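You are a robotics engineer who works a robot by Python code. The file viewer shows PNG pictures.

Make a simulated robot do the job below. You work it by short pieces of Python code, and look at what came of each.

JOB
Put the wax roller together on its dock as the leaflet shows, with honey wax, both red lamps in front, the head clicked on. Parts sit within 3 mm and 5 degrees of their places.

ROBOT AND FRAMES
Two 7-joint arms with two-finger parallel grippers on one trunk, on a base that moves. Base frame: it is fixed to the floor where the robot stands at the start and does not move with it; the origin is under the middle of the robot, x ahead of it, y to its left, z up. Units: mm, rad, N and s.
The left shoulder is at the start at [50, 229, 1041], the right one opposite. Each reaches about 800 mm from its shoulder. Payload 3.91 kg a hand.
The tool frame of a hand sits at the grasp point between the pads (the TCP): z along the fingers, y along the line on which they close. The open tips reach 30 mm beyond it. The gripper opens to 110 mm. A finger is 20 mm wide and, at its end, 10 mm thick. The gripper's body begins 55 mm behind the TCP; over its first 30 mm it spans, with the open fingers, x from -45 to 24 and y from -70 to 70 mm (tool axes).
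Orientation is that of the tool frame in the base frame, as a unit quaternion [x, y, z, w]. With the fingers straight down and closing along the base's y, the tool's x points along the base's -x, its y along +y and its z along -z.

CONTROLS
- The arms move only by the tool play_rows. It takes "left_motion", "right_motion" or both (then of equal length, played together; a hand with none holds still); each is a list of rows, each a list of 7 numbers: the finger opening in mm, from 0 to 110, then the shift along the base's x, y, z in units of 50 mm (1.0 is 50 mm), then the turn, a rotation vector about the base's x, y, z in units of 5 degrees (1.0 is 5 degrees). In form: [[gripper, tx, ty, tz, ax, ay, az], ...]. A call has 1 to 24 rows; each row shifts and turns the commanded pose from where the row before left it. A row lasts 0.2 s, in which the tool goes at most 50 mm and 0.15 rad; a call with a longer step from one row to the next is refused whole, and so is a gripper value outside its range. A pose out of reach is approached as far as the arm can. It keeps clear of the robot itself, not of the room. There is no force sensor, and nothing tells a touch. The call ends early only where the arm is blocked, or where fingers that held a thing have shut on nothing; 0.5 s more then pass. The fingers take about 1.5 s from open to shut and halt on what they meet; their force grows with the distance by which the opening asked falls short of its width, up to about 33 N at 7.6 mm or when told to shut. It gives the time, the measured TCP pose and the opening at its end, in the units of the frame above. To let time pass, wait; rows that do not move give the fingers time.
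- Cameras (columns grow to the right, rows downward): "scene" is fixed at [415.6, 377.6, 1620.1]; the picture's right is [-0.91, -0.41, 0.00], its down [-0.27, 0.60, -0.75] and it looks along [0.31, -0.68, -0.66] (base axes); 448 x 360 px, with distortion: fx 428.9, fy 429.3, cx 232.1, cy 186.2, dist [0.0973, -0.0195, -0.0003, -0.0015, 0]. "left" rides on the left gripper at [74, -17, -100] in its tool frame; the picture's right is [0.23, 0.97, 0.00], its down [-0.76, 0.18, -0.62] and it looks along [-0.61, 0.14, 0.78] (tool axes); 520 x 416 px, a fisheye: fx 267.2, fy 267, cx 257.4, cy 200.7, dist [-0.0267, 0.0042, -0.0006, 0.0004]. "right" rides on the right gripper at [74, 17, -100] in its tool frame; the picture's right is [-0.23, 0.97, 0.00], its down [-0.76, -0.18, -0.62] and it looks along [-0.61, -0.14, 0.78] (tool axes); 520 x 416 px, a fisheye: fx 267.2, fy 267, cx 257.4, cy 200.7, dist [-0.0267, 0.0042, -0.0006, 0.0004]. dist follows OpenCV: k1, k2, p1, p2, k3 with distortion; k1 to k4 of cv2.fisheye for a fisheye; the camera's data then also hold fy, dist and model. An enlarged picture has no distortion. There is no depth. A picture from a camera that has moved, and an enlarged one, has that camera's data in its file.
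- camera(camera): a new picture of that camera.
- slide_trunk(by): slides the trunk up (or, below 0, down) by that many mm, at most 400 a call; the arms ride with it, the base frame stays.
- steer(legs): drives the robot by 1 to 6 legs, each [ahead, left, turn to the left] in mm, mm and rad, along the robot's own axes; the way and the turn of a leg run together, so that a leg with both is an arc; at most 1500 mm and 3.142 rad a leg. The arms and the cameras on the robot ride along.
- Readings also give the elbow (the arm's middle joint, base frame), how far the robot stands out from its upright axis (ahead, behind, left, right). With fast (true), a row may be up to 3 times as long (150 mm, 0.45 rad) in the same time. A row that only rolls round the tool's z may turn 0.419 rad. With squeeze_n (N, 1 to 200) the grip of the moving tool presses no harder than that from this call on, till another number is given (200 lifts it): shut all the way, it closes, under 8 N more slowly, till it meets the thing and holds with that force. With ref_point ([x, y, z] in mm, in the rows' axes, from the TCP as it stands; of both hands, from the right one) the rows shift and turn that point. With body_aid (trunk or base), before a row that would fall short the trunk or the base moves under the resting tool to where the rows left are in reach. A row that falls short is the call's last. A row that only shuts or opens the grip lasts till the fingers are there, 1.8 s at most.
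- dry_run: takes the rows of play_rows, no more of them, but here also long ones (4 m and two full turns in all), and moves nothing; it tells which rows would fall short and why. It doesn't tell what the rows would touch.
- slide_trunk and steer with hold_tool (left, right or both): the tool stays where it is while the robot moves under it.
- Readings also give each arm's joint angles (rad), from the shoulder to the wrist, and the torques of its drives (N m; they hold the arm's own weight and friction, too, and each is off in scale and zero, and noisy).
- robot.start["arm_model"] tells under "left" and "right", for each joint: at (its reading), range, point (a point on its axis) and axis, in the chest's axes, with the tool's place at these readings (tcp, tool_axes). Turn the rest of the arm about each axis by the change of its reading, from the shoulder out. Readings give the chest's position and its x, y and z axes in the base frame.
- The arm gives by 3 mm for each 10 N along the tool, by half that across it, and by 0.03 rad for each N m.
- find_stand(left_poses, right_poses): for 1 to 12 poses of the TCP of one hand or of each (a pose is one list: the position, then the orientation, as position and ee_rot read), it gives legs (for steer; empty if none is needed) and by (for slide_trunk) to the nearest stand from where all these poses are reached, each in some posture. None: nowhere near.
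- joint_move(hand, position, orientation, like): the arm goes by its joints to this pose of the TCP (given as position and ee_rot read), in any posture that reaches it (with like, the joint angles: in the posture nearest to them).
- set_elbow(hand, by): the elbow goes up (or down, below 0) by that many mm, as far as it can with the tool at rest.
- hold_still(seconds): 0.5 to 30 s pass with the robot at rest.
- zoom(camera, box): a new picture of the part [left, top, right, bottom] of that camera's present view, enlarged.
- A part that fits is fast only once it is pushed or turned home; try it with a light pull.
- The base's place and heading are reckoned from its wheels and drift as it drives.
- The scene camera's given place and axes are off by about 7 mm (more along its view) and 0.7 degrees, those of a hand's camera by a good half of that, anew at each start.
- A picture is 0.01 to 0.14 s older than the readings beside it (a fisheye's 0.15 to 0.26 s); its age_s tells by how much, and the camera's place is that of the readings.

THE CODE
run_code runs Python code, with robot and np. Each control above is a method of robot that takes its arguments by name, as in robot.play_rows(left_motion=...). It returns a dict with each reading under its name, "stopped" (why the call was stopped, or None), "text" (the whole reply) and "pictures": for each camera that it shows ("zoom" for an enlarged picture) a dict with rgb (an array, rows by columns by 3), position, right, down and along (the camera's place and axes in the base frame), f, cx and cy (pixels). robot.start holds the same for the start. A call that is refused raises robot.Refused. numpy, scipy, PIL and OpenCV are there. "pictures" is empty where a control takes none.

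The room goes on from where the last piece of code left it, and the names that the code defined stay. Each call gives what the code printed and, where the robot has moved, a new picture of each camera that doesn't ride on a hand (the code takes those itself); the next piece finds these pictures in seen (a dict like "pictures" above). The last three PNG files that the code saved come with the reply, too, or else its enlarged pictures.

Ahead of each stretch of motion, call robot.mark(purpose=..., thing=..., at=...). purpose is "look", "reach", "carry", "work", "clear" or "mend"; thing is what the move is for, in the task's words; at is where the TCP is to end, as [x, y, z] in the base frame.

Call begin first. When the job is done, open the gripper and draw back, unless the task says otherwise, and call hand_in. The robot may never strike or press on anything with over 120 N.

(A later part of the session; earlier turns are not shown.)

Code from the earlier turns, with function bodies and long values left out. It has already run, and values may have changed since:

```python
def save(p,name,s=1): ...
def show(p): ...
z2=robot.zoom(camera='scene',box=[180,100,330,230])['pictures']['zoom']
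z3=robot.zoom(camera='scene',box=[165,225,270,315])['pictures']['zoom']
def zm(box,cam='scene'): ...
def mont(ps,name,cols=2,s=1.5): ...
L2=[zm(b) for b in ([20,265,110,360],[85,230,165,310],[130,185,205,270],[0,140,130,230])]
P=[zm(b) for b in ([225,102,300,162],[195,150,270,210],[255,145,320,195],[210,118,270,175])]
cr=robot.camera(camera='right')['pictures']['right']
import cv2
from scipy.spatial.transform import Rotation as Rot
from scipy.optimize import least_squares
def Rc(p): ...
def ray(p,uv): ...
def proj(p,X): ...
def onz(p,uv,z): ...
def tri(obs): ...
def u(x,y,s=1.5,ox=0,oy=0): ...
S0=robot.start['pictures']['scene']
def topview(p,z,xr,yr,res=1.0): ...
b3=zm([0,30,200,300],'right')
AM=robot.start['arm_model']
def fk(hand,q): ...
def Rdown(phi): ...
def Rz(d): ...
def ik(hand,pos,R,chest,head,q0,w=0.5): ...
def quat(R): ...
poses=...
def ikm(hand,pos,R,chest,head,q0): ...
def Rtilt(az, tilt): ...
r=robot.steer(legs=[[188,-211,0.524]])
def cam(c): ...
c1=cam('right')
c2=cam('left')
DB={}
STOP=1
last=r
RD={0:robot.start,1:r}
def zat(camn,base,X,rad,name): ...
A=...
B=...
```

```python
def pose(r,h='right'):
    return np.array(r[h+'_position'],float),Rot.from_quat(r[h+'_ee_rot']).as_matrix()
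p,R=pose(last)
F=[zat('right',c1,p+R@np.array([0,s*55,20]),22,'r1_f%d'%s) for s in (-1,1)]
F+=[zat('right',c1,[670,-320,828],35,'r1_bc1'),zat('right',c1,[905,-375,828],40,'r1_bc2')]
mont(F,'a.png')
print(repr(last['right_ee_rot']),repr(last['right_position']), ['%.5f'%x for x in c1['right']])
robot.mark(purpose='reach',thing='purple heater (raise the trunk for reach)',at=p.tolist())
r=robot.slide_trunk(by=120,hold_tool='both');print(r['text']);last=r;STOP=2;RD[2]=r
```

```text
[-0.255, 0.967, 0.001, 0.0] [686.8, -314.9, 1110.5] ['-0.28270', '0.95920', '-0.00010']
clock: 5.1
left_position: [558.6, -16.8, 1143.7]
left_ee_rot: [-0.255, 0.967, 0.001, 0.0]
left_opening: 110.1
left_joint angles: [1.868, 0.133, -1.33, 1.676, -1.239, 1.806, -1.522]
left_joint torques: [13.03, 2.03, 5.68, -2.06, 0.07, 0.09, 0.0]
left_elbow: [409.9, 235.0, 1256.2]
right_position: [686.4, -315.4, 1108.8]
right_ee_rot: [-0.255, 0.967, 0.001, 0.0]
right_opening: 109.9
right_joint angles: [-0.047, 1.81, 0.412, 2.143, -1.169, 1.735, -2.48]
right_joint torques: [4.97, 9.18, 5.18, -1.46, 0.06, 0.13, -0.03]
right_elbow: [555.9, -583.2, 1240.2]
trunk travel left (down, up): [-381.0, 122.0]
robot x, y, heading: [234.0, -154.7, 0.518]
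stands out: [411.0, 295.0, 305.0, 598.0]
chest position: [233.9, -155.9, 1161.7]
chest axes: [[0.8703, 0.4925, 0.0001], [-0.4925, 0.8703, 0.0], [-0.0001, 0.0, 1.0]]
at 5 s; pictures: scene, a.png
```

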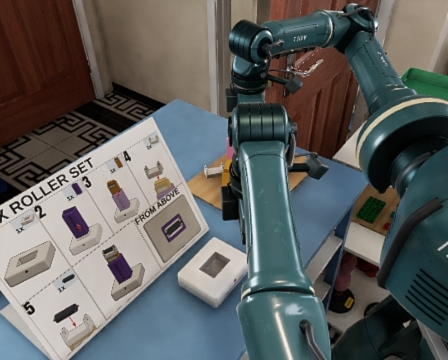

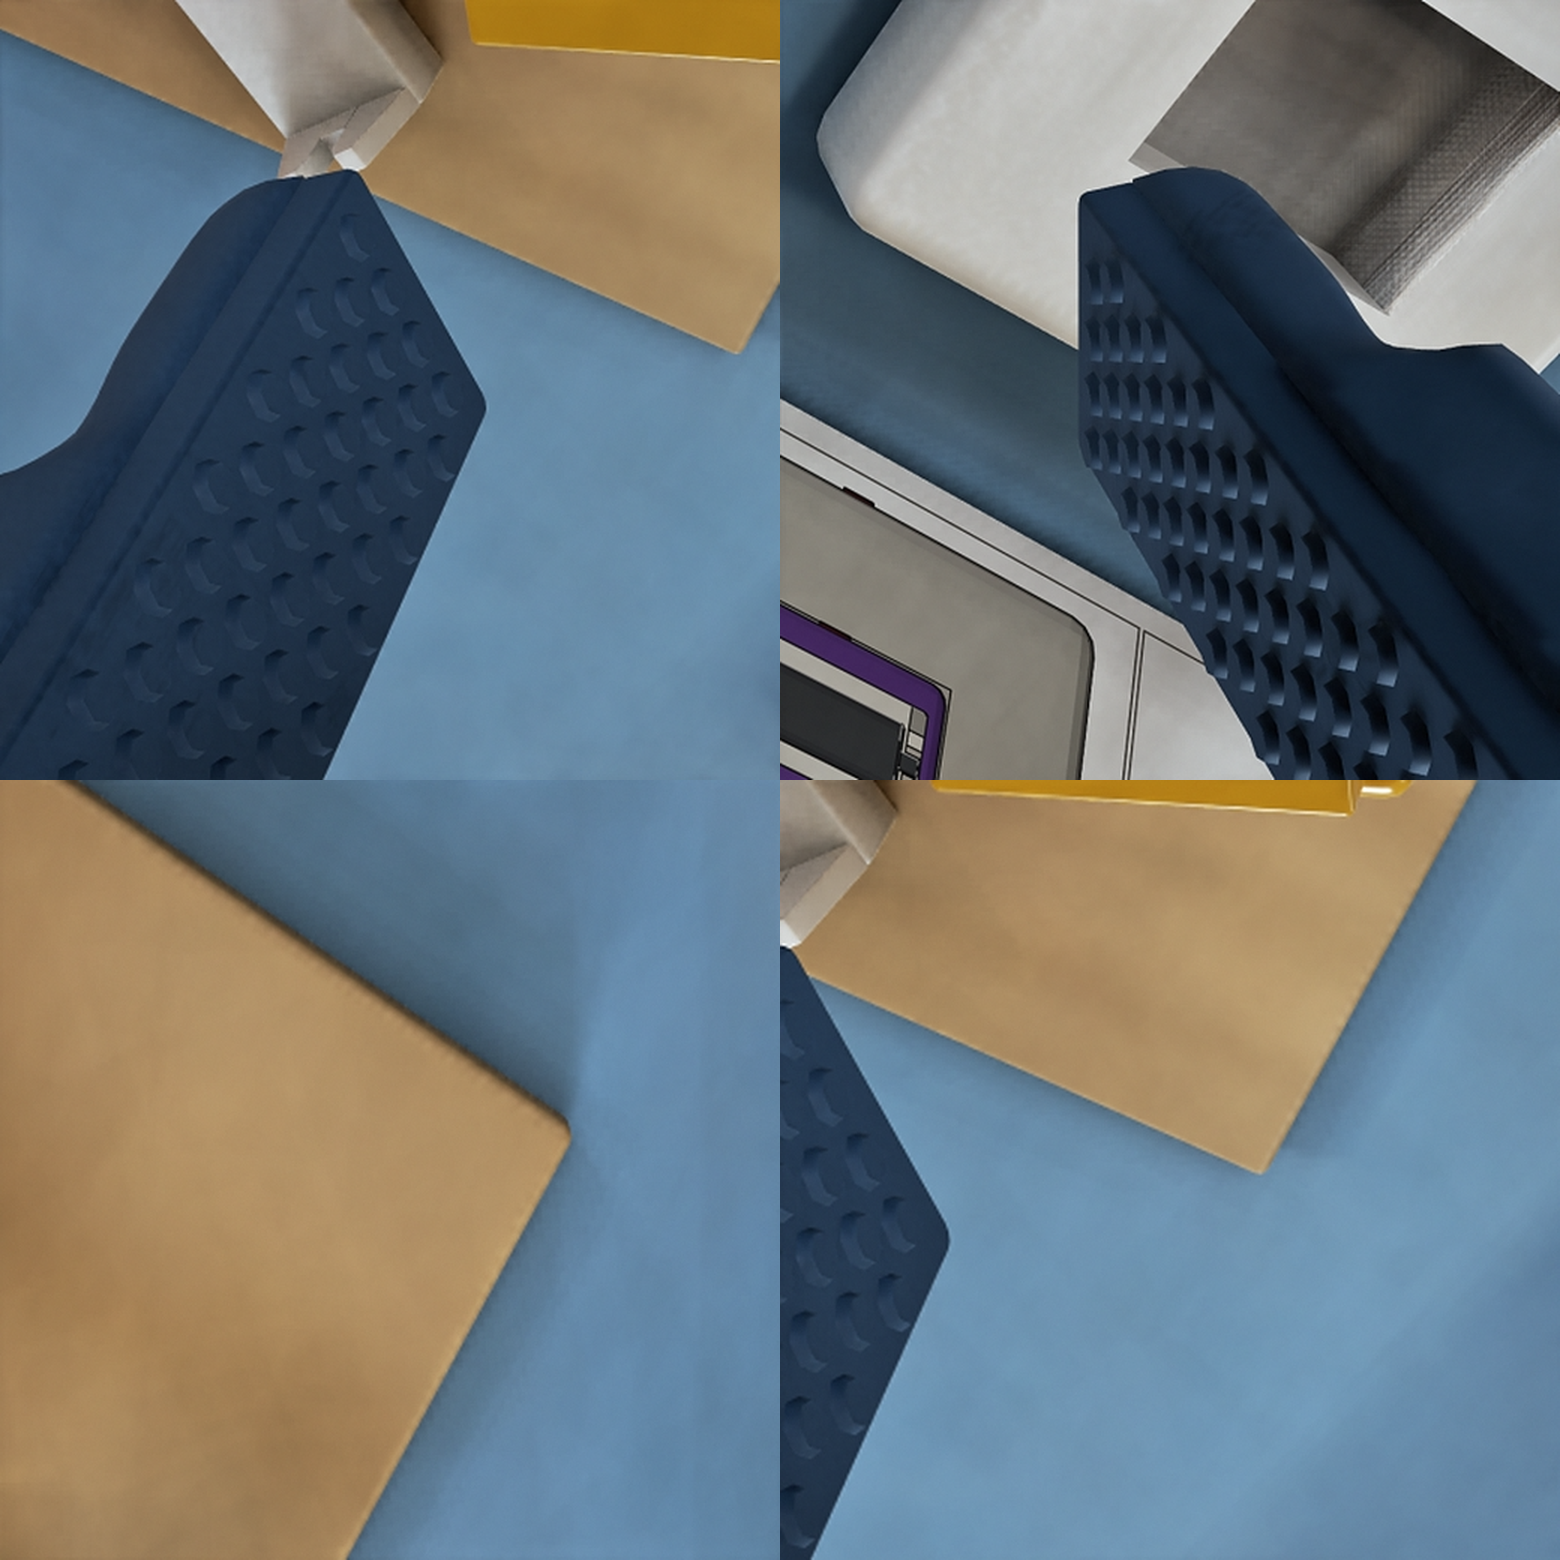

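```python
PAR={}   # name -> [value, prior mean, sigma]
def par(n,v,s=50): PAR[n]=[float(v),float(v),s]
def V(): return {k:v[0] for k,v in PAR.items()}
def obj(n,x,y,z,yaw,tilt=None):
    par(n+'.x',x);par(n+'.y',y);par(n+'.z',z);par(n+'.yaw',yaw,20)
    if tilt: par(n+'.rx',0,tilt);par(n+'.ry',0,tilt)
def oR(v,n):
    R=Rz(v[n+'.yaw'])
    if n+'.rx' in v: R=R@Rot.from_rotvec(np.radians([v[n+'.rx'],v[n+'.ry'],0])).as_matrix()
    return R
def oP(v,n): return np.array([v[n+'.x'],v[n+'.y'],v[n+'.z']])
def W(v,n,loc): return oP(v,n)+np.array(loc,float)@oR(v,n).T
for c,sp,sr in (('scene',10,0.8),('right',3,0.35),('left',3,0.35)):
    for i in range(3): par(f'{c}.t{i}',0,sp);par(f'{c}.r{i}',0,sr)
def need(p):
    if p['cam']!='scene':
        k=f"{p['cam']}{p['stop']}"
        if k+'.t0' not in PAR:
            for i in range(3): par(f'{k}.t{i}',0,0.35);par(f'{k}.r{i}',0,0.08)
def cpose(v,c,stop,p):
    R=Rc(p);t=np.array([v[f'{c}.t{i}'] for i in range(3)]);r=np.array([v[f'{c}.r{i}'] for i in range(3)])
    k=f"{c}{stop}"
    if stop is not None and k+'.t0' in v:
        t=t+[v[f'{k}.t{i}'] for i in range(3)];r=r+[v[f'{k}.r{i}'] for i in range(3)]
    return p['position']+t@R,cv2.Rodrigues(np.radians(r))[0].T@R
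def cor(p,v=None,noise=True):
    v=v or V();pos,R=cpose(v,p['cam'],p['stop'] if noise else None,p)
    q=dict(p);q['position']=pos;q['right'],q['down'],q['along']=R;return q
def pj(v,p,X,noise=True):
    pos,R=cpose(v,p['cam'],p['stop'] if noise else None,p);c=(np.array(X,float).reshape(-1,3)-pos)@R.T
    return c[:,:2]/c[:,2:]*p['f']+[p['cx'],p['cy']]
# nominal mount, to recover the tool pose from a picture's camera data
def mount_from(pics_rds,h):
    ts=[];Rs=[]
    for p,r in pics_rds:
        tp,tR=pose(r,h);ts.append(tR.T@(p['position']-tp));Rs.append(Rot.from_matrix(tR.T@Rc(p).T))
    return np.mean(ts,0),Rot.concatenate(Rs).mean().as_matrix(),ts
MT,MR,ts=mount_from([(cr,RD[0]),(c1,RD[1])],'right');print(ts,MR.round(4).tolist())
def toolpose(p):
    R=Rc(p).T@MR.T;return p['position']-R@MT,R
OBS={}  # key -> (picture, function v->Nx3, uv Nx2, sigma px, noise)
def ob(key,pic,fn,uv,s=1.0,noise=True):
    need(DB[pic]);OBS[key]=('pt',DB[pic],fn,np.array(uv,float),s,noise)
def res1(v,o):
    kind,p,fn,uv,s,noise=o
    if kind=='pt': return (pj(v,p,fn(v),noise)-uv).ravel()/s
    if kind=='fn': return np.atleast_1d(fn(v))/s
def solve(free=None,keys=None,verbose=True):
    names=[n for n in PAR if free is None or any(n.startswith(f) for f in free)]
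    keys=keys or list(OBS)
    v=V();x0=np.array([v[n] for n in names]);mu=np.array([PAR[n][1] for n in names]);sg=np.array([PAR[n][2] for n in names])
    class T(dict):
        def __getitem__(s,k): s.used.add(k);return dict.__getitem__(s,k)
    deps={}
    for k in keys:
        t=T(v);t.used=set();res1(t,OBS[k]);deps[k]=[i for i,n in enumerate(names) if n in t.used]
    keys=[k for k in keys if deps[k]]
    def f(x):
        v.update(zip(names,x));return np.concatenate([res1(v,OBS[k]) for k in keys]+[(x-mu)/sg])
    def J(x):
        v.update(zip(names,x));B=[]
        for k in keys:
            r0=res1(v,OBS[k]);M=np.zeros((len(r0),len(x)))
            for i in deps[k]:
                v[names[i]]=x[i]+1e-4;M[:,i]=(res1(v,OBS[k])-r0)/1e-4;v[names[i]]=x[i]
            B.append(M)
        return np.vstack(B+[np.diag(1/sg)])
    r=least_squares(f,x0,jac=J,loss='soft_l1',f_scale=2.5,max_nfev=25,x_scale='jac')
    global SD
    SD=dict(zip(names,np.sqrt(np.diag(np.linalg.inv(r.jac.T@r.jac)))))
    for n,x in zip(names,r.x): PAR[n][0]=x
    v=V()
    if verbose: print('rms px',{k:round(float(np.sqrt(np.mean(res1(v,OBS[k])**2))*OBS[k][4]),1) for k in keys})
def rep(*pre):
    for q in pre: print(q,' '.join(f"{n[len(q):]}={PAR[n][0]:.2f}({SD.get(n,0):.2f})" for n in PAR if n.startswith(q)))
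def U(pts,ox=0,oy=0,s=1.5): return [u(x,y,s,ox,oy) for x,y in pts]
SG=np.array([[1,1],[-1,1],[-1,-1],[1,-1]])
def rect(n,L,Wd,z=0): return lambda v: W(v,n,np.c_[SG*[v[L]/2,v[Wd]/2],np.full(4,z if not isinstance(z,str) else -v[z])])
obj('dock',691,-142,873,78.5);par('d.holeL',60);par('d.holeW',41)
obj('heat',773,-610,960,-132);par('d.inL',49.5);par('d.inW',26)
obj('honey',769,-388,947,105);obj('rose',812,-530,947,75);par('d.neckL',40);par('d.neckW',17);par('d.cW',24,1);par('d.cL',47,2);par('d.labL',38);par('d.labT',12);par('d.labB',25)
def label(n): return lambda v: W(v,n,[[sx*v['d.labL']/2,v['d.cW']/2,-v[zz]] for sx,zz in ((1,'d.labT'),(-1,'d.labT'),(-1,'d.labB'),(1,'d.labB'))])
ob('s_dock','s_dock',rect('dock','d.holeL','d.holeW'),[(209,213),(276,140),(217,106),(148,176)])
ob('r1_dock','r1_dock',rect('dock','d.holeL','d.holeW'),U([(652,382),(387,205),(204,436),(461,589)]))
ob('l1_dock','l1_dock',rect('dock','d.holeL','d.holeW'),U([(1399,518),(1200,302),(1097,414),(1297,612)],780))
ob('s_heat','s_heat',rect('heat','d.inL','d.inW'),U([(369,83),(228,116),(264,156),(404,121)]))
ob('r1_heat','r1_heat',rect('heat','d.inL','d.inW'),U([(230,408),(468,575),(506,527),(275,348)]))
ob('s_honey','s_honey',rect('honey','d.neckL','d.neckW'),U([(993,174),(1016,85),(960,81),(931,169)],672),1.5)
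ob('r1_honey','r1_honey',rect('honey','d.neckL','d.neckW'),U([(1402,505),(1067,485),(1084,602),(1409,622)],780),2)
ob('r1_honeyL','r1_honey',label('honey'),U([(1414,422),(1097,401),(1126,356),(1428,377)],780))
ob('r1_roseL','r1_rose',label('rose'),U([(608,1240),(376,1139),(424,1110),(645,1208)],0,780))
ob('s_roseL','s_heat',label('rose'),U([(88,351),(165,296),(164,335),(87,390)]))
ob('s_rose','s_heat',rect('rose','d.neckL','d.neckW'),U([(74,312),(155,252),(114,233),(33,292)]),1.5)
ob('r1_rose','r1_rose',rect('rose','d.neckL','d.neckW'),U([(567,1296),(318,1190),(314,1258),(559,1363)],0,780),2)
obj('board',750,-510,828,76);par('d.bL',325);par('d.bW',245)
bd=rect('board','d.bL','d.bW')
ob('r1_bc1','r1_bc1',lambda v:bd(v)[[0]],U([(573,1136)],0,780),2)
ob('r1_bc2','r1_bc2',lambda v:bd(v)[[3]],U([(1263,1175)],780,780),2)
ob('s_bc','s_board',lambda v:bd(v)[[0,1]],[(221,349),(399,174)],1)
OBS['samez']=('fn',None,lambda v:v['honey.z']-v['rose.z'],None,0.05,0)
par('d.fw',20,1);par('d.fz',30,0.3)
def fing(pic,s,op):
    tp,tR=toolpose(DB[pic]);return lambda v: tp+np.array([[v['d.fw']/2,s*op/2,v['d.fz']],[-v['d.fw']/2,s*op/2,v['d.fz']]])@tR.T
print(pj(V(),DB['r1_f-1'],fing('r1_f-1',-1,110)(V()))*1.5,pj(V(),DB['r1_f1'],fing('r1_f1',1,110)(V()))*1.5+[780,0])
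solve();rep('scene.','right.','left.','dock.','heat.','honey.','rose.','board.','d.')
ob('f-1','r1_f-1',fing('r1_f-1',-1,110),U([(356,167),(489,406)]),4,False)
ob('f1','r1_f1',fing('r1_f1',1,110),U([(1079,192),(1078,448)],780),4,False)
solve();rep('scene.','right.','left.','dock.','heat.','honey.','rose.','board.','d.')
```

```text
[array([  73.3,   15.9, -100.7]), array([  72.36,   17.44, -100.1 ])] [[-0.2265, -0.7617, -0.607], [0.974, -0.1766, -0.1419], [0.0009, -0.6233, 0.7819]]
[[406.78 180.1 ]
 [537.28 425.04]] [[1094.29  217.63]
 [1092.53  476.06]]
rms px {'s_dock': 0.7, 'r1_dock': 0.5, 'l1_dock': 0.3, 's_heat': 0.5, 'r1_heat': 1.4, 's_honey': 1.6, 'r1_honey': 0.7, 'r1_honeyL': 0.6, 'r1_roseL': 0.4, 's_roseL': 0.8, 's_rose': 0.4, 'r1_rose': 1.1, 'r1_bc1': 0.4, 'r1_bc2': 0.4, 's_bc': 0.4, 'samez': 0.0}
scene. t0=-0.22(5.58) r0=-0.08(0.23) t1=1.15(4.79) r1=0.28(0.30) t2=-1.74(7.77) r2=0.01(0.30)
right. t0=-0.82(2.74) r0=-0.19(0.24) t1=-0.05(2.42) r1=-0.17(0.24) t2=2.42(2.50) r2=-0.04(0.24)
left. t0=0.85(2.58) r0=0.01(0.30) t1=-0.34(2.46) r1=-0.00(0.30) t2=-1.02(2.44) r2=-0.03(0.28)
dock. x=684.71(2.92) y=-138.55(2.54) z=875.69(4.49) yaw=78.42(0.29)
heat. x=760.86(3.92) y=-593.46(5.62) z=969.98(4.33) yaw=-131.67(0.53)
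honey. x=757.81(3.30) y=-372.92(3.07) z=958.01(3.92) yaw=102.47(0.37)
rose. x=797.28(3.79) y=-504.32(4.20) z=958.01(3.92) yaw=75.98(0.46)
board. x=737.52(3.68) y=-488.13(4.18) z=843.04(4.91) yaw=76.02(0.29)
d. holeL=59.58(0.65) holeW=41.56(0.47) inL=49.43(0.73) inW=24.52(0.59) neckL=39.76(0.52) neckW=15.63(0.34) cW=24.56(0.49) cL=47.00(2.00) labL=38.29(0.47) labT=13.69(0.42) labB=27.67(0.51) bL=318.90(4.07) bW=239.62(2.87) fw=20.00(1.00) fz=30.00(0.30)
rms px {'s_dock': 0.7, 'r1_dock': 0.5, 'l1_dock': 0.3, 's_heat': 0.4, 'r1_heat': 1.3, 's_honey': 1.6, 'r1_honey': 0.6, 'r1_honeyL': 0.6, 'r1_roseL': 0.4, 's_roseL': 0.8, 's_rose': 0.4, 'r1_rose': 1.1, 'r1_bc1': 0.4, 'r1_bc2': 0.4, 's_bc': 0.5, 'samez': 0.0, 'f-1': 0.9, 'f1': 0.8}
scene. t0=-0.79(5.05) r0=-0.16(0.22) t1=0.43(4.56) r1=0.31(0.28) t2=3.16(7.44) r2=0.06(0.27)
right. t0=2.59(0.67) r0=-0.14(0.24) t1=0.60(0.68) r1=-0.15(0.22) t2=3.04(0.57) r2=0.07(0.16)
left. t0=1.10(2.44) r0=-0.07(0.28) t1=0.28(2.14) r1=0.02(0.28) t2=-0.43(2.05) r2=-0.01(0.26)
dock. x=683.74(1.41) y=-136.65(1.83) z=879.01(3.11) yaw=78.36(0.23)
heat. x=758.36(2.24) y=-586.56(3.66) z=972.51(3.16) yaw=-131.74(0.50)
honey. x=755.86(1.61) y=-368.87(0.80) z=960.42(2.52) yaw=102.37(0.31)
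rose. x=794.67(2.06) y=-498.81(1.95) z=960.41(2.52) yaw=75.88(0.42)
board. x=735.50(2.05) y=-482.76(2.17) z=846.48(3.53) yaw=75.94(0.22)
d. holeL=59.03(0.55) holeW=41.17(0.40) inL=48.83(0.66) inW=24.20(0.56) neckL=39.32(0.47) neckW=15.46(0.32) cW=24.34(0.48) cL=47.00(2.00) labL=37.87(0.41) labT=13.53(0.41) labB=27.40(0.48) bL=315.62(3.67) bW=237.08(2.50) fw=19.30(0.41) fz=29.99(0.30)
at 5 s; pictures: none, as the robot has not moved
```

```python
from scipy.ndimage import gaussian_filter1d
MT=np.array([73.7,17.0,-100.1])
def need(p):
    if p['cam']!='scene':
        k=f"{p['cam']}{p['stop']}"
        if k+'.t0' not in PAR:
            for i in range(3): par(f'{k}.t{i}',0,0.6);par(f'{k}.r{i}',0,0.08)
for n in PAR:
    if n[:6] in('right1','left1.') and '.t' in n: PAR[n][2]=0.6
ob('f-1','r1_f-1',fing('r1_f-1',-1,110),U([(356,167),(489,406)]),4,True)
ob('f1','r1_f1',fing('r1_f1',1,110),U([(1079,192),(1078,448)],780),4,True)
for k in ('f-1','f1'): OBS[k]=OBS[k][:5]+(False,)
solve(verbose=False);rep('right.','heat.','dock.')
CMD={'right':[np.array([686.6,-315.1,1109.7]),Rdown(209.6)],'left':[np.array([558.6,-16.6,1143.9]),Rdown(209.6)]}
def curve(pts,rnd=25):
    pts=np.array(pts,float);out=[pts[0]]
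    for i in range(1,len(pts)-1):
        a,b,c=pts[i-1:i+2];la=np.linalg.norm(a-b);lc=np.linalg.norm(c-b)
        ra=min(rnd,la*(0.99 if i==1 else .5));rc=min(rnd,lc*(0.99 if i==len(pts)-2 else .5))
        A=b+(a-b)*ra/la;C=b+(c-b)*rc/lc
        for t in np.linspace(0,1,12): out.append((1-t)**2*A+2*t*(1-t)*b+t*t*C)
    out.append(pts[-1]);return np.array(out)
def plan(h,way,op,n=None,vmax=40,wmax=7.8,rnd=30):
    # way: list of (position, total rotation vector in degrees from the present pose)
    p0,R0=CMD[h];k=vmax/wmax
    pts=[np.r_[p0,0,0,0]]+[np.r_[p,np.array(rv,float)*1.0] for p,rv in way]
    C=curve(pts,rnd);d=np.diff(C,axis=0)
    s=np.r_[0,np.cumsum(np.maximum(np.linalg.norm(d[:,:3],axis=1)/vmax,np.linalg.norm(d[:,3:],axis=1)/wmax)+1e-9)]
    def prof(n):
        i=np.arange(n);return np.minimum(1,np.minimum(i+1,n-i)/2.5)
    if n is None:
        n=1
        while prof(n).sum()<s[-1]: n+=1
    w=prof(n);t=np.r_[0,np.cumsum(w)]/w.sum()*s[-1]
    Q=np.c_[[np.interp(t,s,C[:,j]) for j in range(6)]].T
    Rs=Rot.from_rotvec(np.radians(Q[:,3:]));rows=[]
    for i in range(n):
        rows.append([float(op)]+((Q[i+1,:3]-Q[i,:3])/50).tolist()+(np.degrees((Rs[i+1]*Rs[i].inv()).as_rotvec())/5).tolist())
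    return rows
def rvto(h,R): return np.degrees(Rot.from_matrix(R@CMD[h][1].T).as_rotvec())
LOG=[]
def play(right=None,left=None,**kw):
    global last,STOP
    a={}
    if right is not None: a['right_motion']=right
    if left is not None: a['left_motion']=left
    r=robot.play_rows(**a,**kw)
    for h,rows in (('right',right),('left',left)):
        for row in rows or []:
            CMD[h][0]=CMD[h][0]+50*np.array(row[1:4]);CMD[h][1]=Rot.from_rotvec(np.radians(5*np.array(row[4:7]))).as_matrix()@CMD[h][1]
    last=r;STOP+=1;RD[STOP]=r;LOG.append((STOP,CMD['right'][0].copy(),CMD['right'][1].copy()))
    print('stop',STOP,'t',r['clock'],'stopped:',r['stopped'],[l for l in r['text'].split('\n') if l.split(':')[0] not in RD[1]])
    for h in a:
        h=h[:-7];p,R=pose(r,h)
        print(h,p,'err',p-CMD[h][0],'rot err',np.degrees(Rot.from_matrix(R@CMD[h][1].T).as_rotvec()),'open',r[h+'_opening'],'\n  q',r[h+'_joint angles'],'tau',r[h+'_joint torques'],'elbow',r[h+'_elbow'],'chest',r['chest position'])
    return r
RL=Rtilt(-35,48);camL=np.array([684,-137,1090])-320*np.array([np.cos(np.radians(-28)),np.sin(np.radians(-28)),0]);tL=camL-RL@np.array([74,-17,-100]);print(tL)
v=V();hp=oP(v,'heat');tR=hp+[0,0,60]
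rv=rvto('right',Rdown(138.3))
rr=plan('right',[(tR+[-8,30,28],rv*0.95),(tR,rv)],78,n=13);rl=plan('left',[(tL,rvto('left',RL))],110,n=13)
print(np.abs(np.array(rr)).max(0),np.abs(np.array(rl)).max(0))
print(robot.dry_run(right_motion=rr,left_motion=rl)['text'])
```

```text
right. t0=2.46(0.67) r0=-0.15(0.24) t1=1.49(0.68) r1=-0.14(0.22) t2=3.37(0.57) r2=0.06(0.16)
heat. x=759.37(2.31) y=-586.55(3.73) z=972.69(3.21) yaw=-131.73(0.50)
dock. x=684.66(1.49) y=-136.47(1.86) z=879.15(3.17) yaw=78.37(0.23)
[ 512.64  -43.87 1078.08]
[78.    0.14  0.53  0.3   0.    0.    1.31] [110.     0.08   0.05   0.12   0.04   0.89   1.06]
every row is in reach
at 5 s; pictures: scene
```

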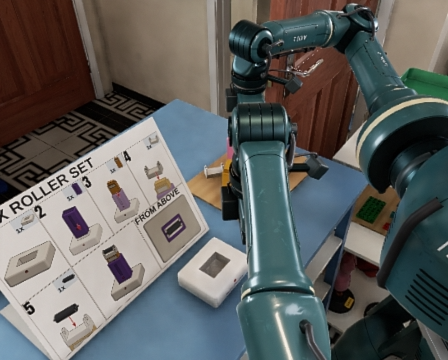

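```python
d1=ray(DB['r1_heat'],[u(100,402)])[0][:2];d2=ray(S0,[(268,60)])[0][:2]
t=np.linalg.solve(np.c_[d1,-d2],S0['position'][:2]-DB['r1_heat']['position'][:2]);print('door edge',DB['r1_heat']['position'][:2]+t[0]*d1)
print('door foot',onz(b3,[u(480,1322,oy=780)],0))
```

```text
door edge [ 822.35 -788.26]
door foot [[  708.97 -1039.03     0.  ]]
at 5 s; pictures: none, as the robot has not moved
```

```python
robot.mark(purpose='reach',thing='purple heater',at=(hp+[0,0,-5]).tolist())
r=play(right=rr,left=rl)
def base(c):
    p=robot.camera(camera=c)['pictures'][c];p['cam']=c;p['stop']=STOP;DB[f'{c}_full{STOP}']=p;return cor(p)
cR=base('right');cL=base('left');mont([cR,cL],'a.png')
print(toolpose(DB[f'right_full{STOP}'])[0])
```

```text
stop 3 t 9.0 stopped: None ["left joints allow a turn about the tool's z of: [2.094, -5.76]", "right joints allow a turn about the tool's z of: [5.236, -0.698]"]
right [ 760.9 -585.7 1033.1] err [1.53 0.85 0.41] rot err [0.19 0.17 0.23] open 78.2 
  q [-0.929, 1.248, 1.356, 1.595, -1.766, 1.974, -2.218] tau [1.77, 7.81, 5.67, 2.05, -0.12, -0.02, 0.0] elbow [484.5, -620.7, 1109.3] chest [234.8, -156.7, 1162.0]
left [ 512.   -45.3 1078.2] err [-0.64 -1.43  0.12] rot err [ 0.06  0.07 -0.28] open 110.1 
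  q [1.607, 0.543, -1.401, 2.471, -2.051, 1.105, -2.204] tau [10.63, 0.41, 5.22, -1.21, -0.46, -0.36, 0.08] elbow [335.1, 329.2, 1173.4] chest [234.8, -156.7, 1162.0]
[ 760.67 -586.14 1033.44]
at 9 s; pictures: scene, a.png
```

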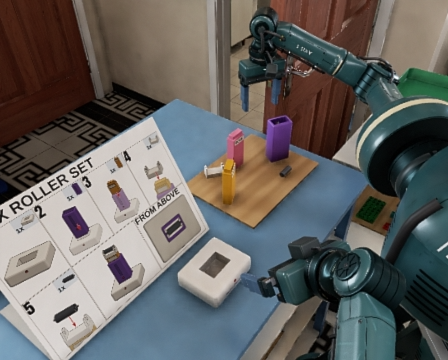

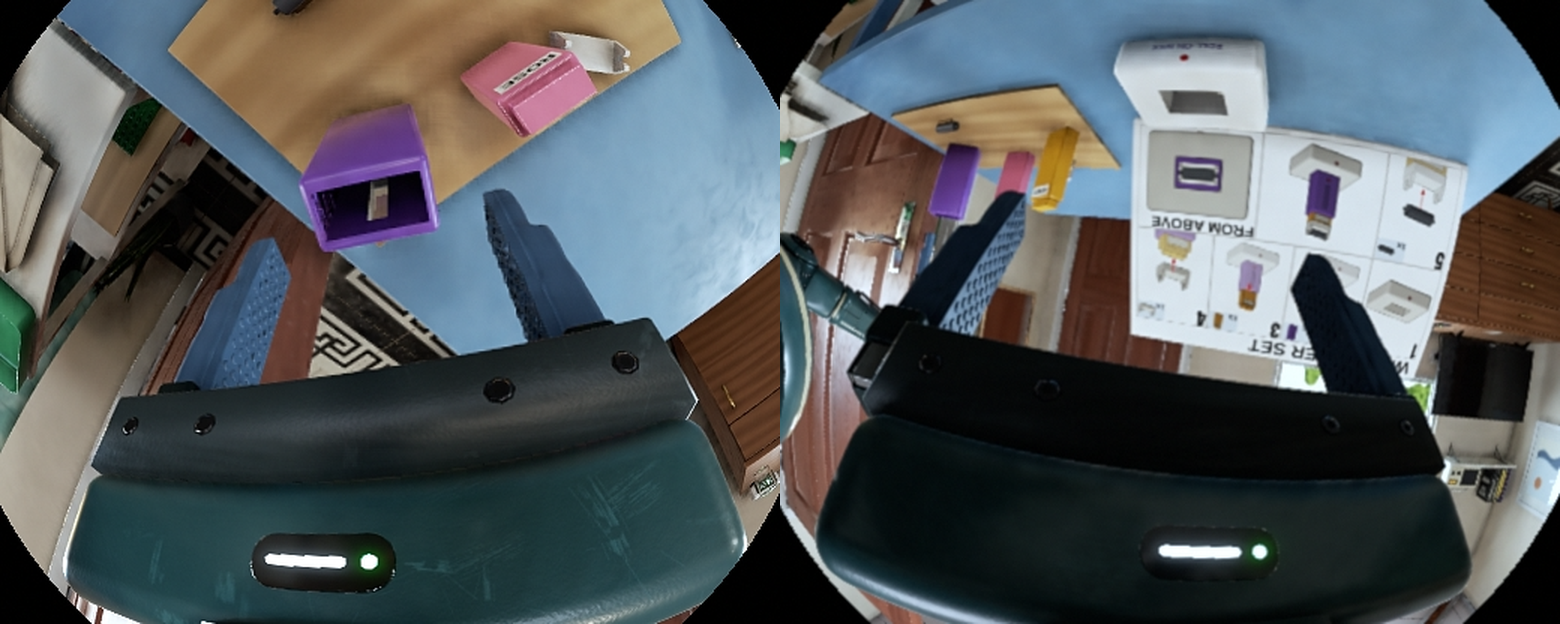

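```python
S0['cam']='scene';S0['stop']=0
cS=cor(S0)
X,e=tri([(cS,(279,120)),(cR,u(372,205))]);print(X,e)
v=V()
A=[zat('right',cR,X+[0,0,-20],50,'r3_heat'),zat('scene',cS,X+[0,0,-60],85,'s3_heat'),zat('left',cL,X+[0,0,-60],85,'l3_heat'),zat('right',cR,oP(v,'rose')+[0,0,-20],55,'r3_rose')]
mont(A,'a.png')
p,R=pose(last)
B=[zat('left',cL,oP(v,'dock'),55,'l3_dock'),zat('left',cL,oP(v,'honey')+[0,0,-50],75,'l3_honey')]+[zat('right',cR,p+R@np.array([0,s*39,20]),22,'r3_f%d'%s) for s in (-1,1)]
mont(B,'b.png')
```

```text
[ 733.65 -595.68  966.23] [25.5 25.5]
at 9 s; pictures: a.png, b.png
```

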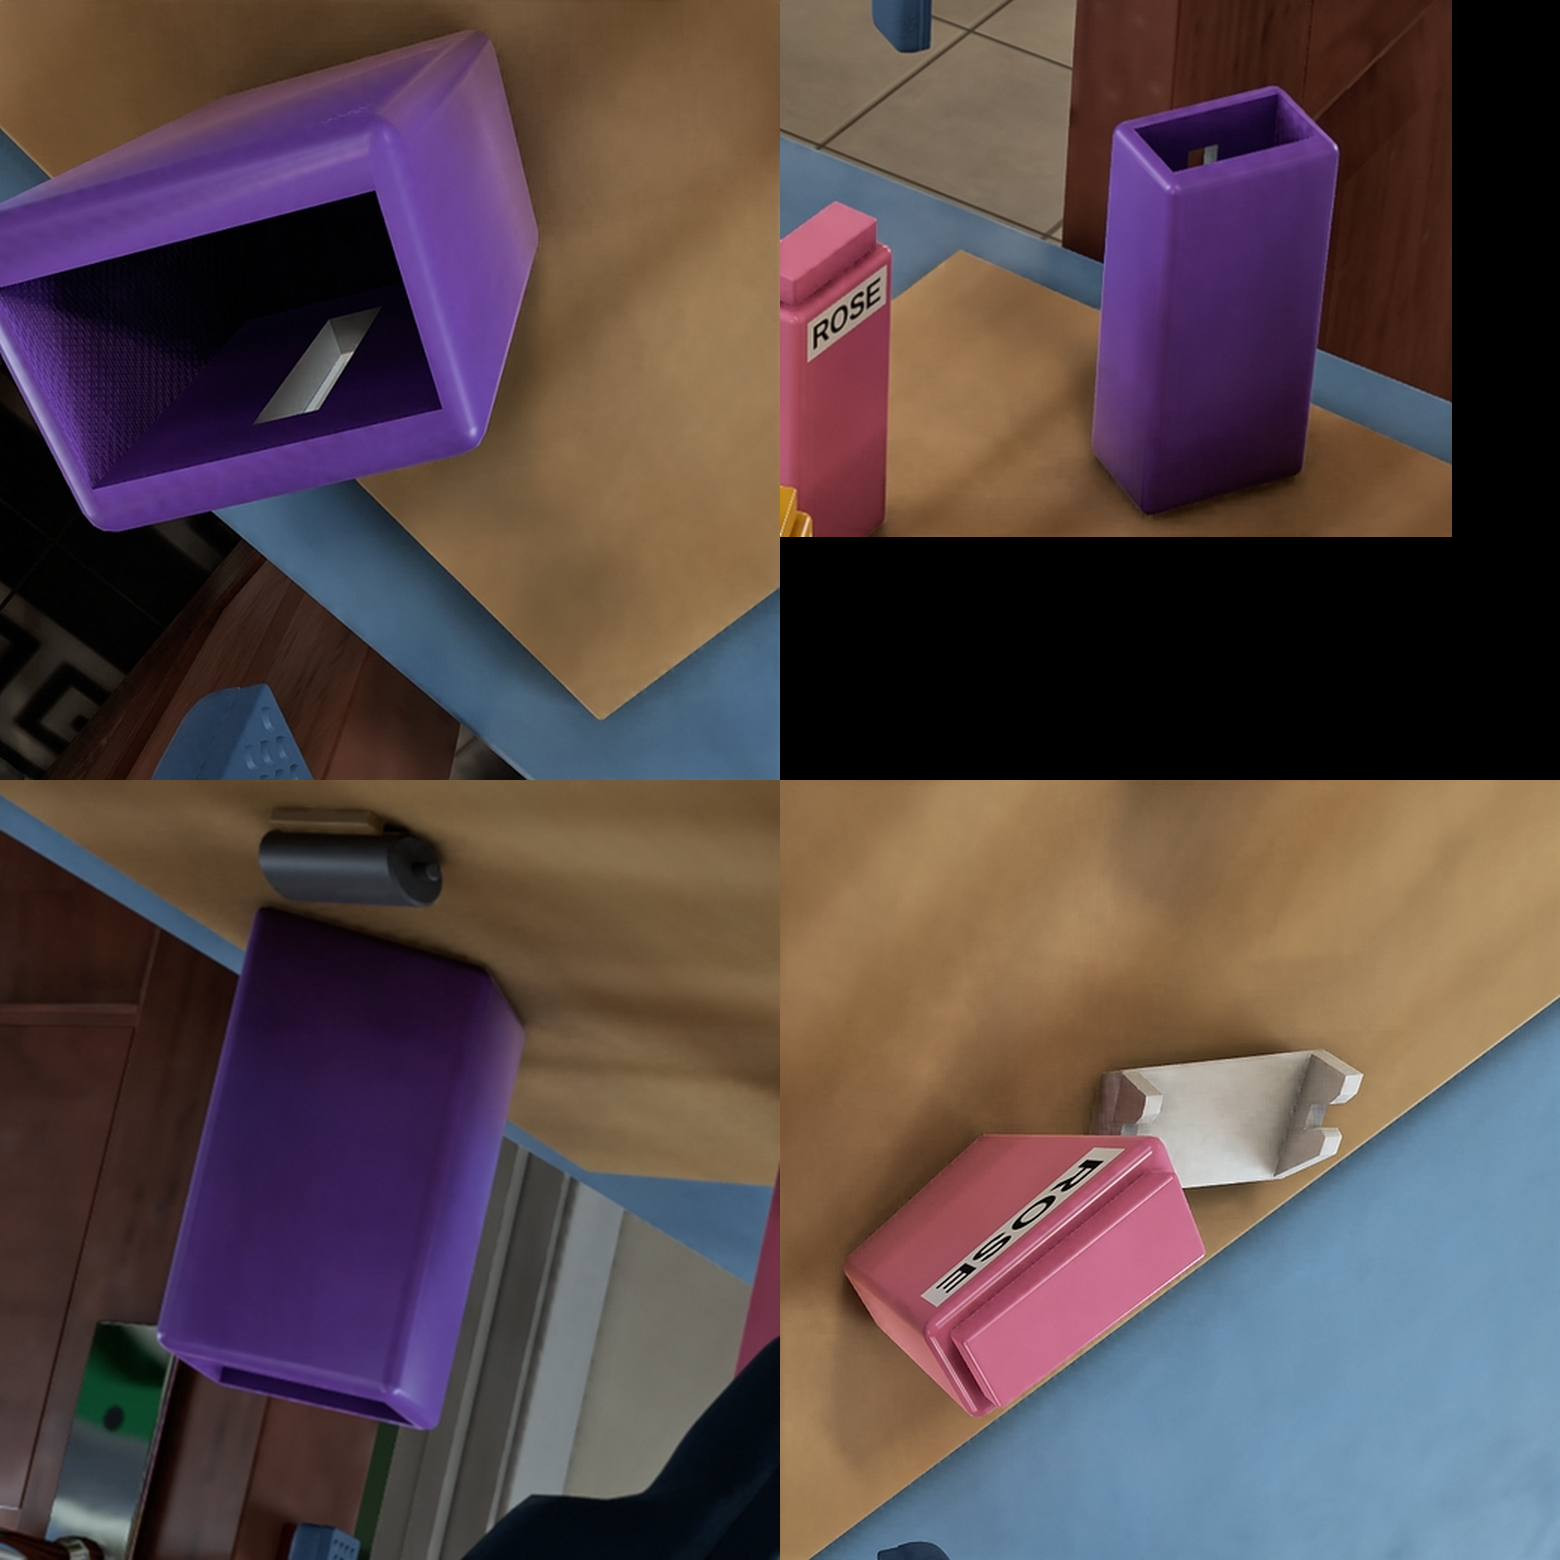

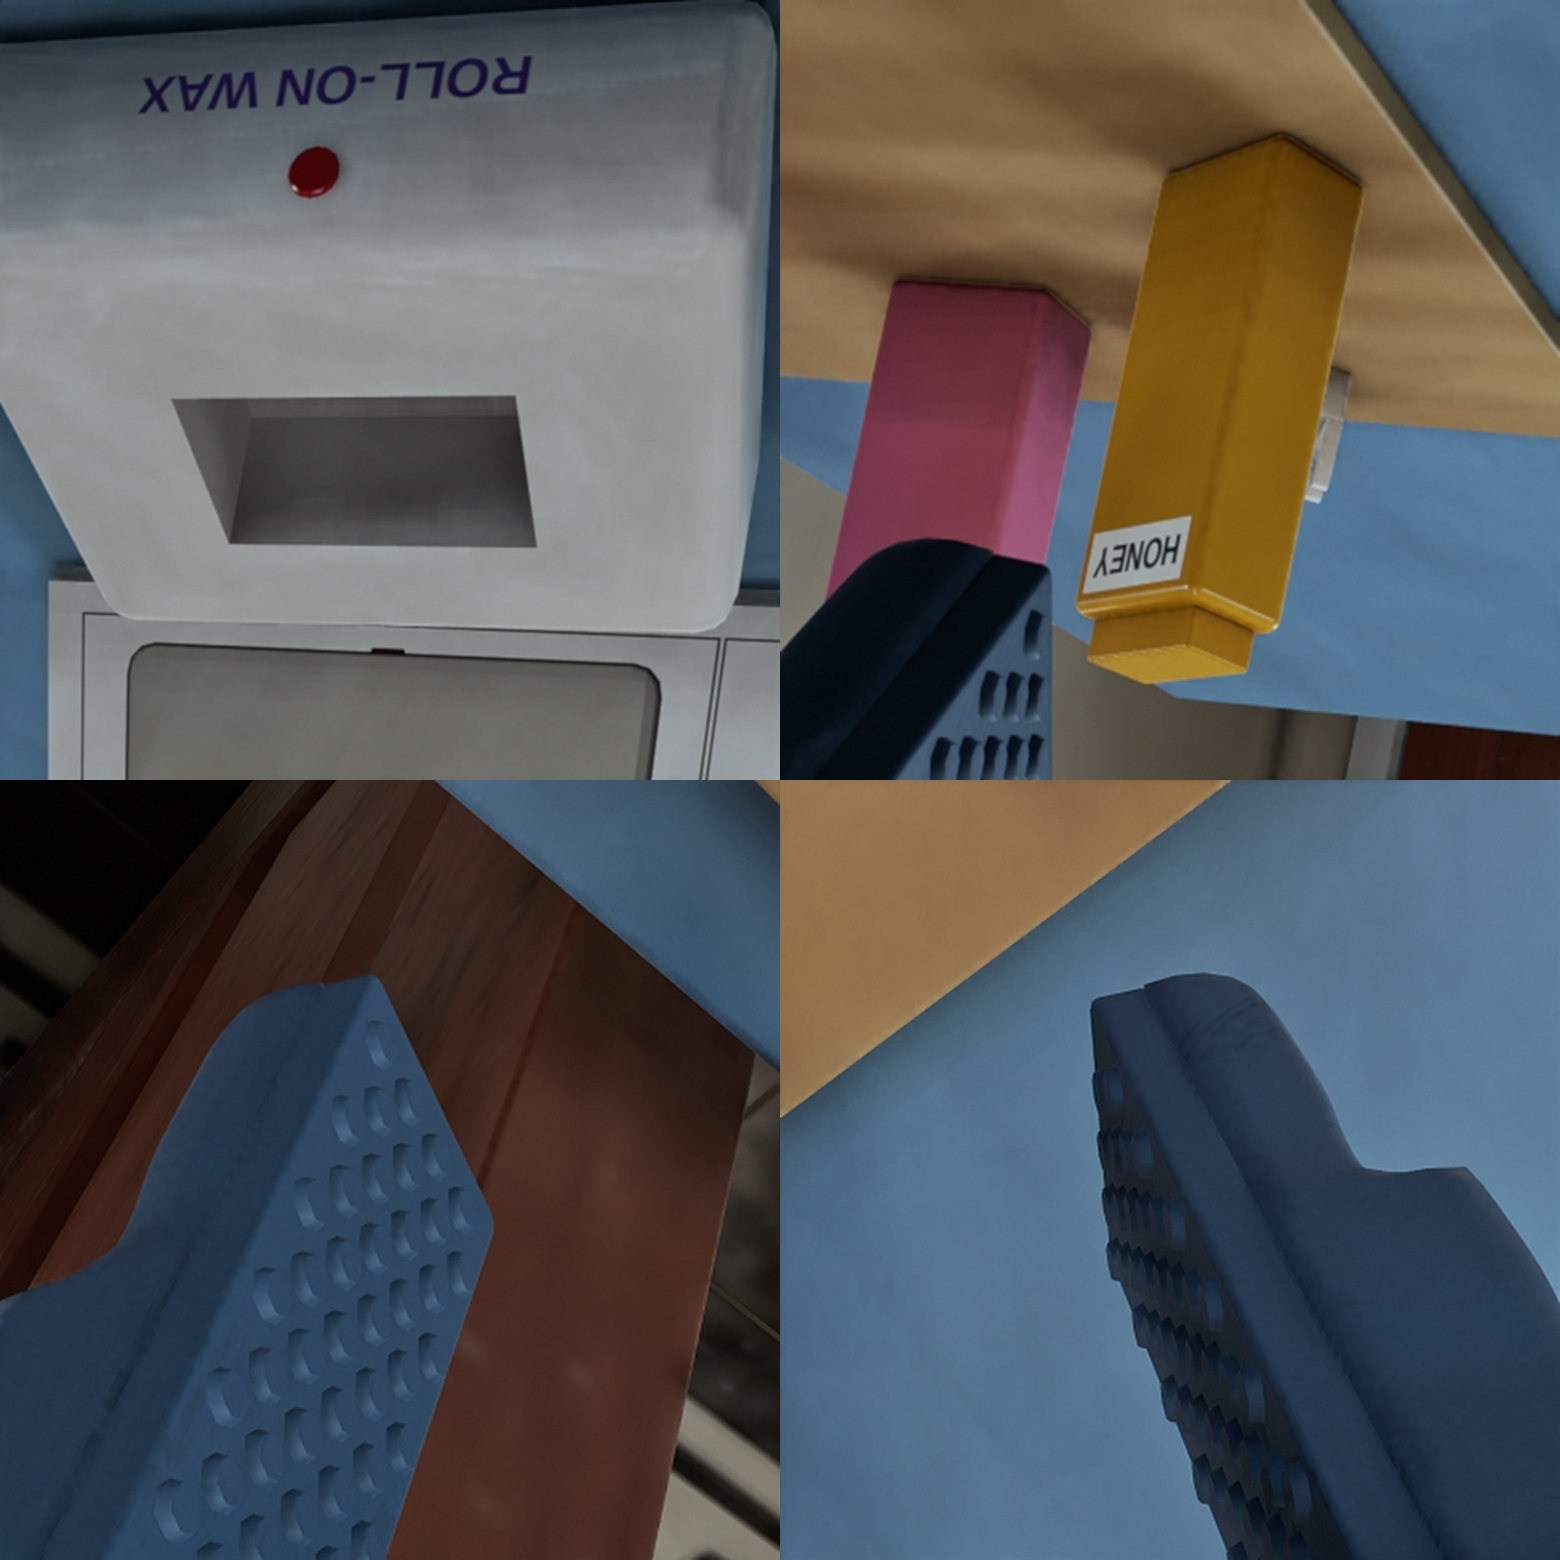

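```python
obj('heat2',712,-585,972,-132)
ob('s3_heat','s3_heat',rect('heat2','d.inL','d.inW'),U([(1277,92),(1134,125),(1172,172),(1317,135)],780))
ob('r3_heat','r3_heat',lambda v:rect('heat2','d.inL','d.inW')(v)[:3],U([(94,489),(441,408),(375,190)]),1.5)
ob('r3_bc','r3_heat',lambda v:bd(v)[[2]],U([(601,721)]),2)
ob('s3_bc','s3_heat',lambda v:bd(v)[[2]],U([(961,249)],780),1.5)
ob('r3_roseL','r3_rose',label('rose'),U([(1123,1150),(937,1307),(921,1294),(1091,1148)],780,780))
ob('r3_rose','r3_rose',rect('rose','d.neckL','d.neckW'),U([(1175,1172),(960,1345),(1000,1409),(1206,1252)],780,780),2)
ob('l3_dock','l3_dock',rect('dock','d.holeL','d.holeW'),U([(516,395),(172,399),(230,543),(537,547)]))
ob('l3_honeyL','l3_honey',label('honey'),U([(1179,578),(1084,594),(1095,533),(1191,516)],780))
ob('l3_honey','l3_honey',rect('honey','d.neckL','d.neckW'),U([(1187,645),(1088,659),(1148,684),(1248,671)],780),2)
ob('f3-1','r3_f-1',fing('r3_f-1',-1,78.1),U([(377,973),(496,1224)],0,780),4,False)
ob('f31','r3_f1',lambda v,f=fing('r3_f1',1,78.1):f(v)[:1],U([(1089,998)],780,780),4,False)
solve();rep('scene.','right.','left.','dock.','heat.','heat2.','honey.','rose.','board.','d.')
v=V();X=oP(v,'heat2')
cR=base('right')
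A=[zat('right',cR,X+[0,0,-20],55,'r3b_heat'),zat('scene',cS,X+[0,0,-60],85,'s3b_heat'),cR,zat('right',cR,[830,-430,860],45,'r3_head')]
def draw(p,lines,s=1.5,col=(0,255,0),v=None):
    v=v or V();im=np.ascontiguousarray(cv2.resize(np.asarray(p['rgb']).astype(np.uint8),None,fx=s,fy=s,interpolation=cv2.INTER_CUBIC))
    for X in lines:
        q=(pj(v,p,X)+.5)*s-.5
        if len(q)==1: cv2.drawMarker(im,tuple(int(round(a)) for a in q[0]),col,cv2.MARKER_CROSS,9,1)
        else: cv2.polylines(im,[np.round(q*16).astype(np.int32)],len(q)>2,col,1,cv2.LINE_AA,4)
    return im
hr=[rect('heat2','d.inL','d.inW')(v)]
mont([draw(A[0],hr),draw(A[1],hr),draw(cR,[]),draw(A[3],[])],'a.png',s=1)
```

```text
rms px {'s_dock': 0.8, 'r1_dock': 0.6, 'l1_dock': 0.3, 's_heat': 1.1, 'r1_heat': 1.6, 's_honey': 1.7, 'r1_honey': 0.8, 'r1_honeyL': 0.7, 'r1_roseL': 0.4, 's_roseL': 0.8, 's_rose': 0.8, 'r1_rose': 1.1, 'r1_bc1': 1.4, 'r1_bc2': 1.6, 's_bc': 0.7, 'samez': 0.0, 'f-1': 1.0, 'f1': 1.6, 's3_heat': 1.4, 'r3_heat': 1.2, 'r3_bc': 2.1, 's3_bc': 0.5, 'r3_roseL': 0.9, 'r3_rose': 1.8, 'l3_dock': 0.4, 'l3_honeyL': 0.6, 'l3_honey': 0.6, 'f3-1': 2.0, 'f31': 1.4}
scene. t0=-7.30(3.74) r0=0.03(0.17) t1=3.40(3.28) r1=0.66(0.20) t2=13.73(3.33) r2=-0.56(0.17)
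right. t0=2.24(0.46) r0=0.05(0.17) t1=2.04(0.51) r1=-0.06(0.15) t2=3.12(0.50) r2=0.05(0.11)
left. t0=-0.94(1.58) r0=0.07(0.21) t1=-2.03(1.75) r1=0.20(0.17) t2=-1.08(1.34) r2=-0.23(0.17)
dock. x=683.11(0.80) y=-138.41(0.82) z=880.08(1.01) yaw=78.58(0.18)
heat. x=762.39(0.94) y=-592.63(1.65) z=968.08(1.43) yaw=-131.48(0.46)
heat2. x=703.84(0.64) y=-590.84(0.84) z=969.00(1.03) yaw=-132.01(0.39)
honey. x=757.15(0.61) y=-369.87(0.54) z=958.90(0.89) yaw=102.66(0.25)
rose. x=796.43(0.70) y=-500.45(0.69) z=958.90(0.89) yaw=76.26(0.28)
board. x=736.09(0.89) y=-484.91(0.98) z=846.94(1.58) yaw=76.27(0.15)
d. holeL=58.71(0.26) holeW=40.89(0.21) inL=49.68(0.30) inW=25.40(0.30) neckL=39.82(0.26) neckW=15.46(0.25) cW=24.81(0.34) cL=47.00(2.00) labL=38.09(0.17) labT=13.41(0.26) labB=27.38(0.28) bL=317.83(1.57) bW=236.67(1.09) fw=19.33(0.33) fz=29.89(0.30)
at 9 s; pictures: a.png
```

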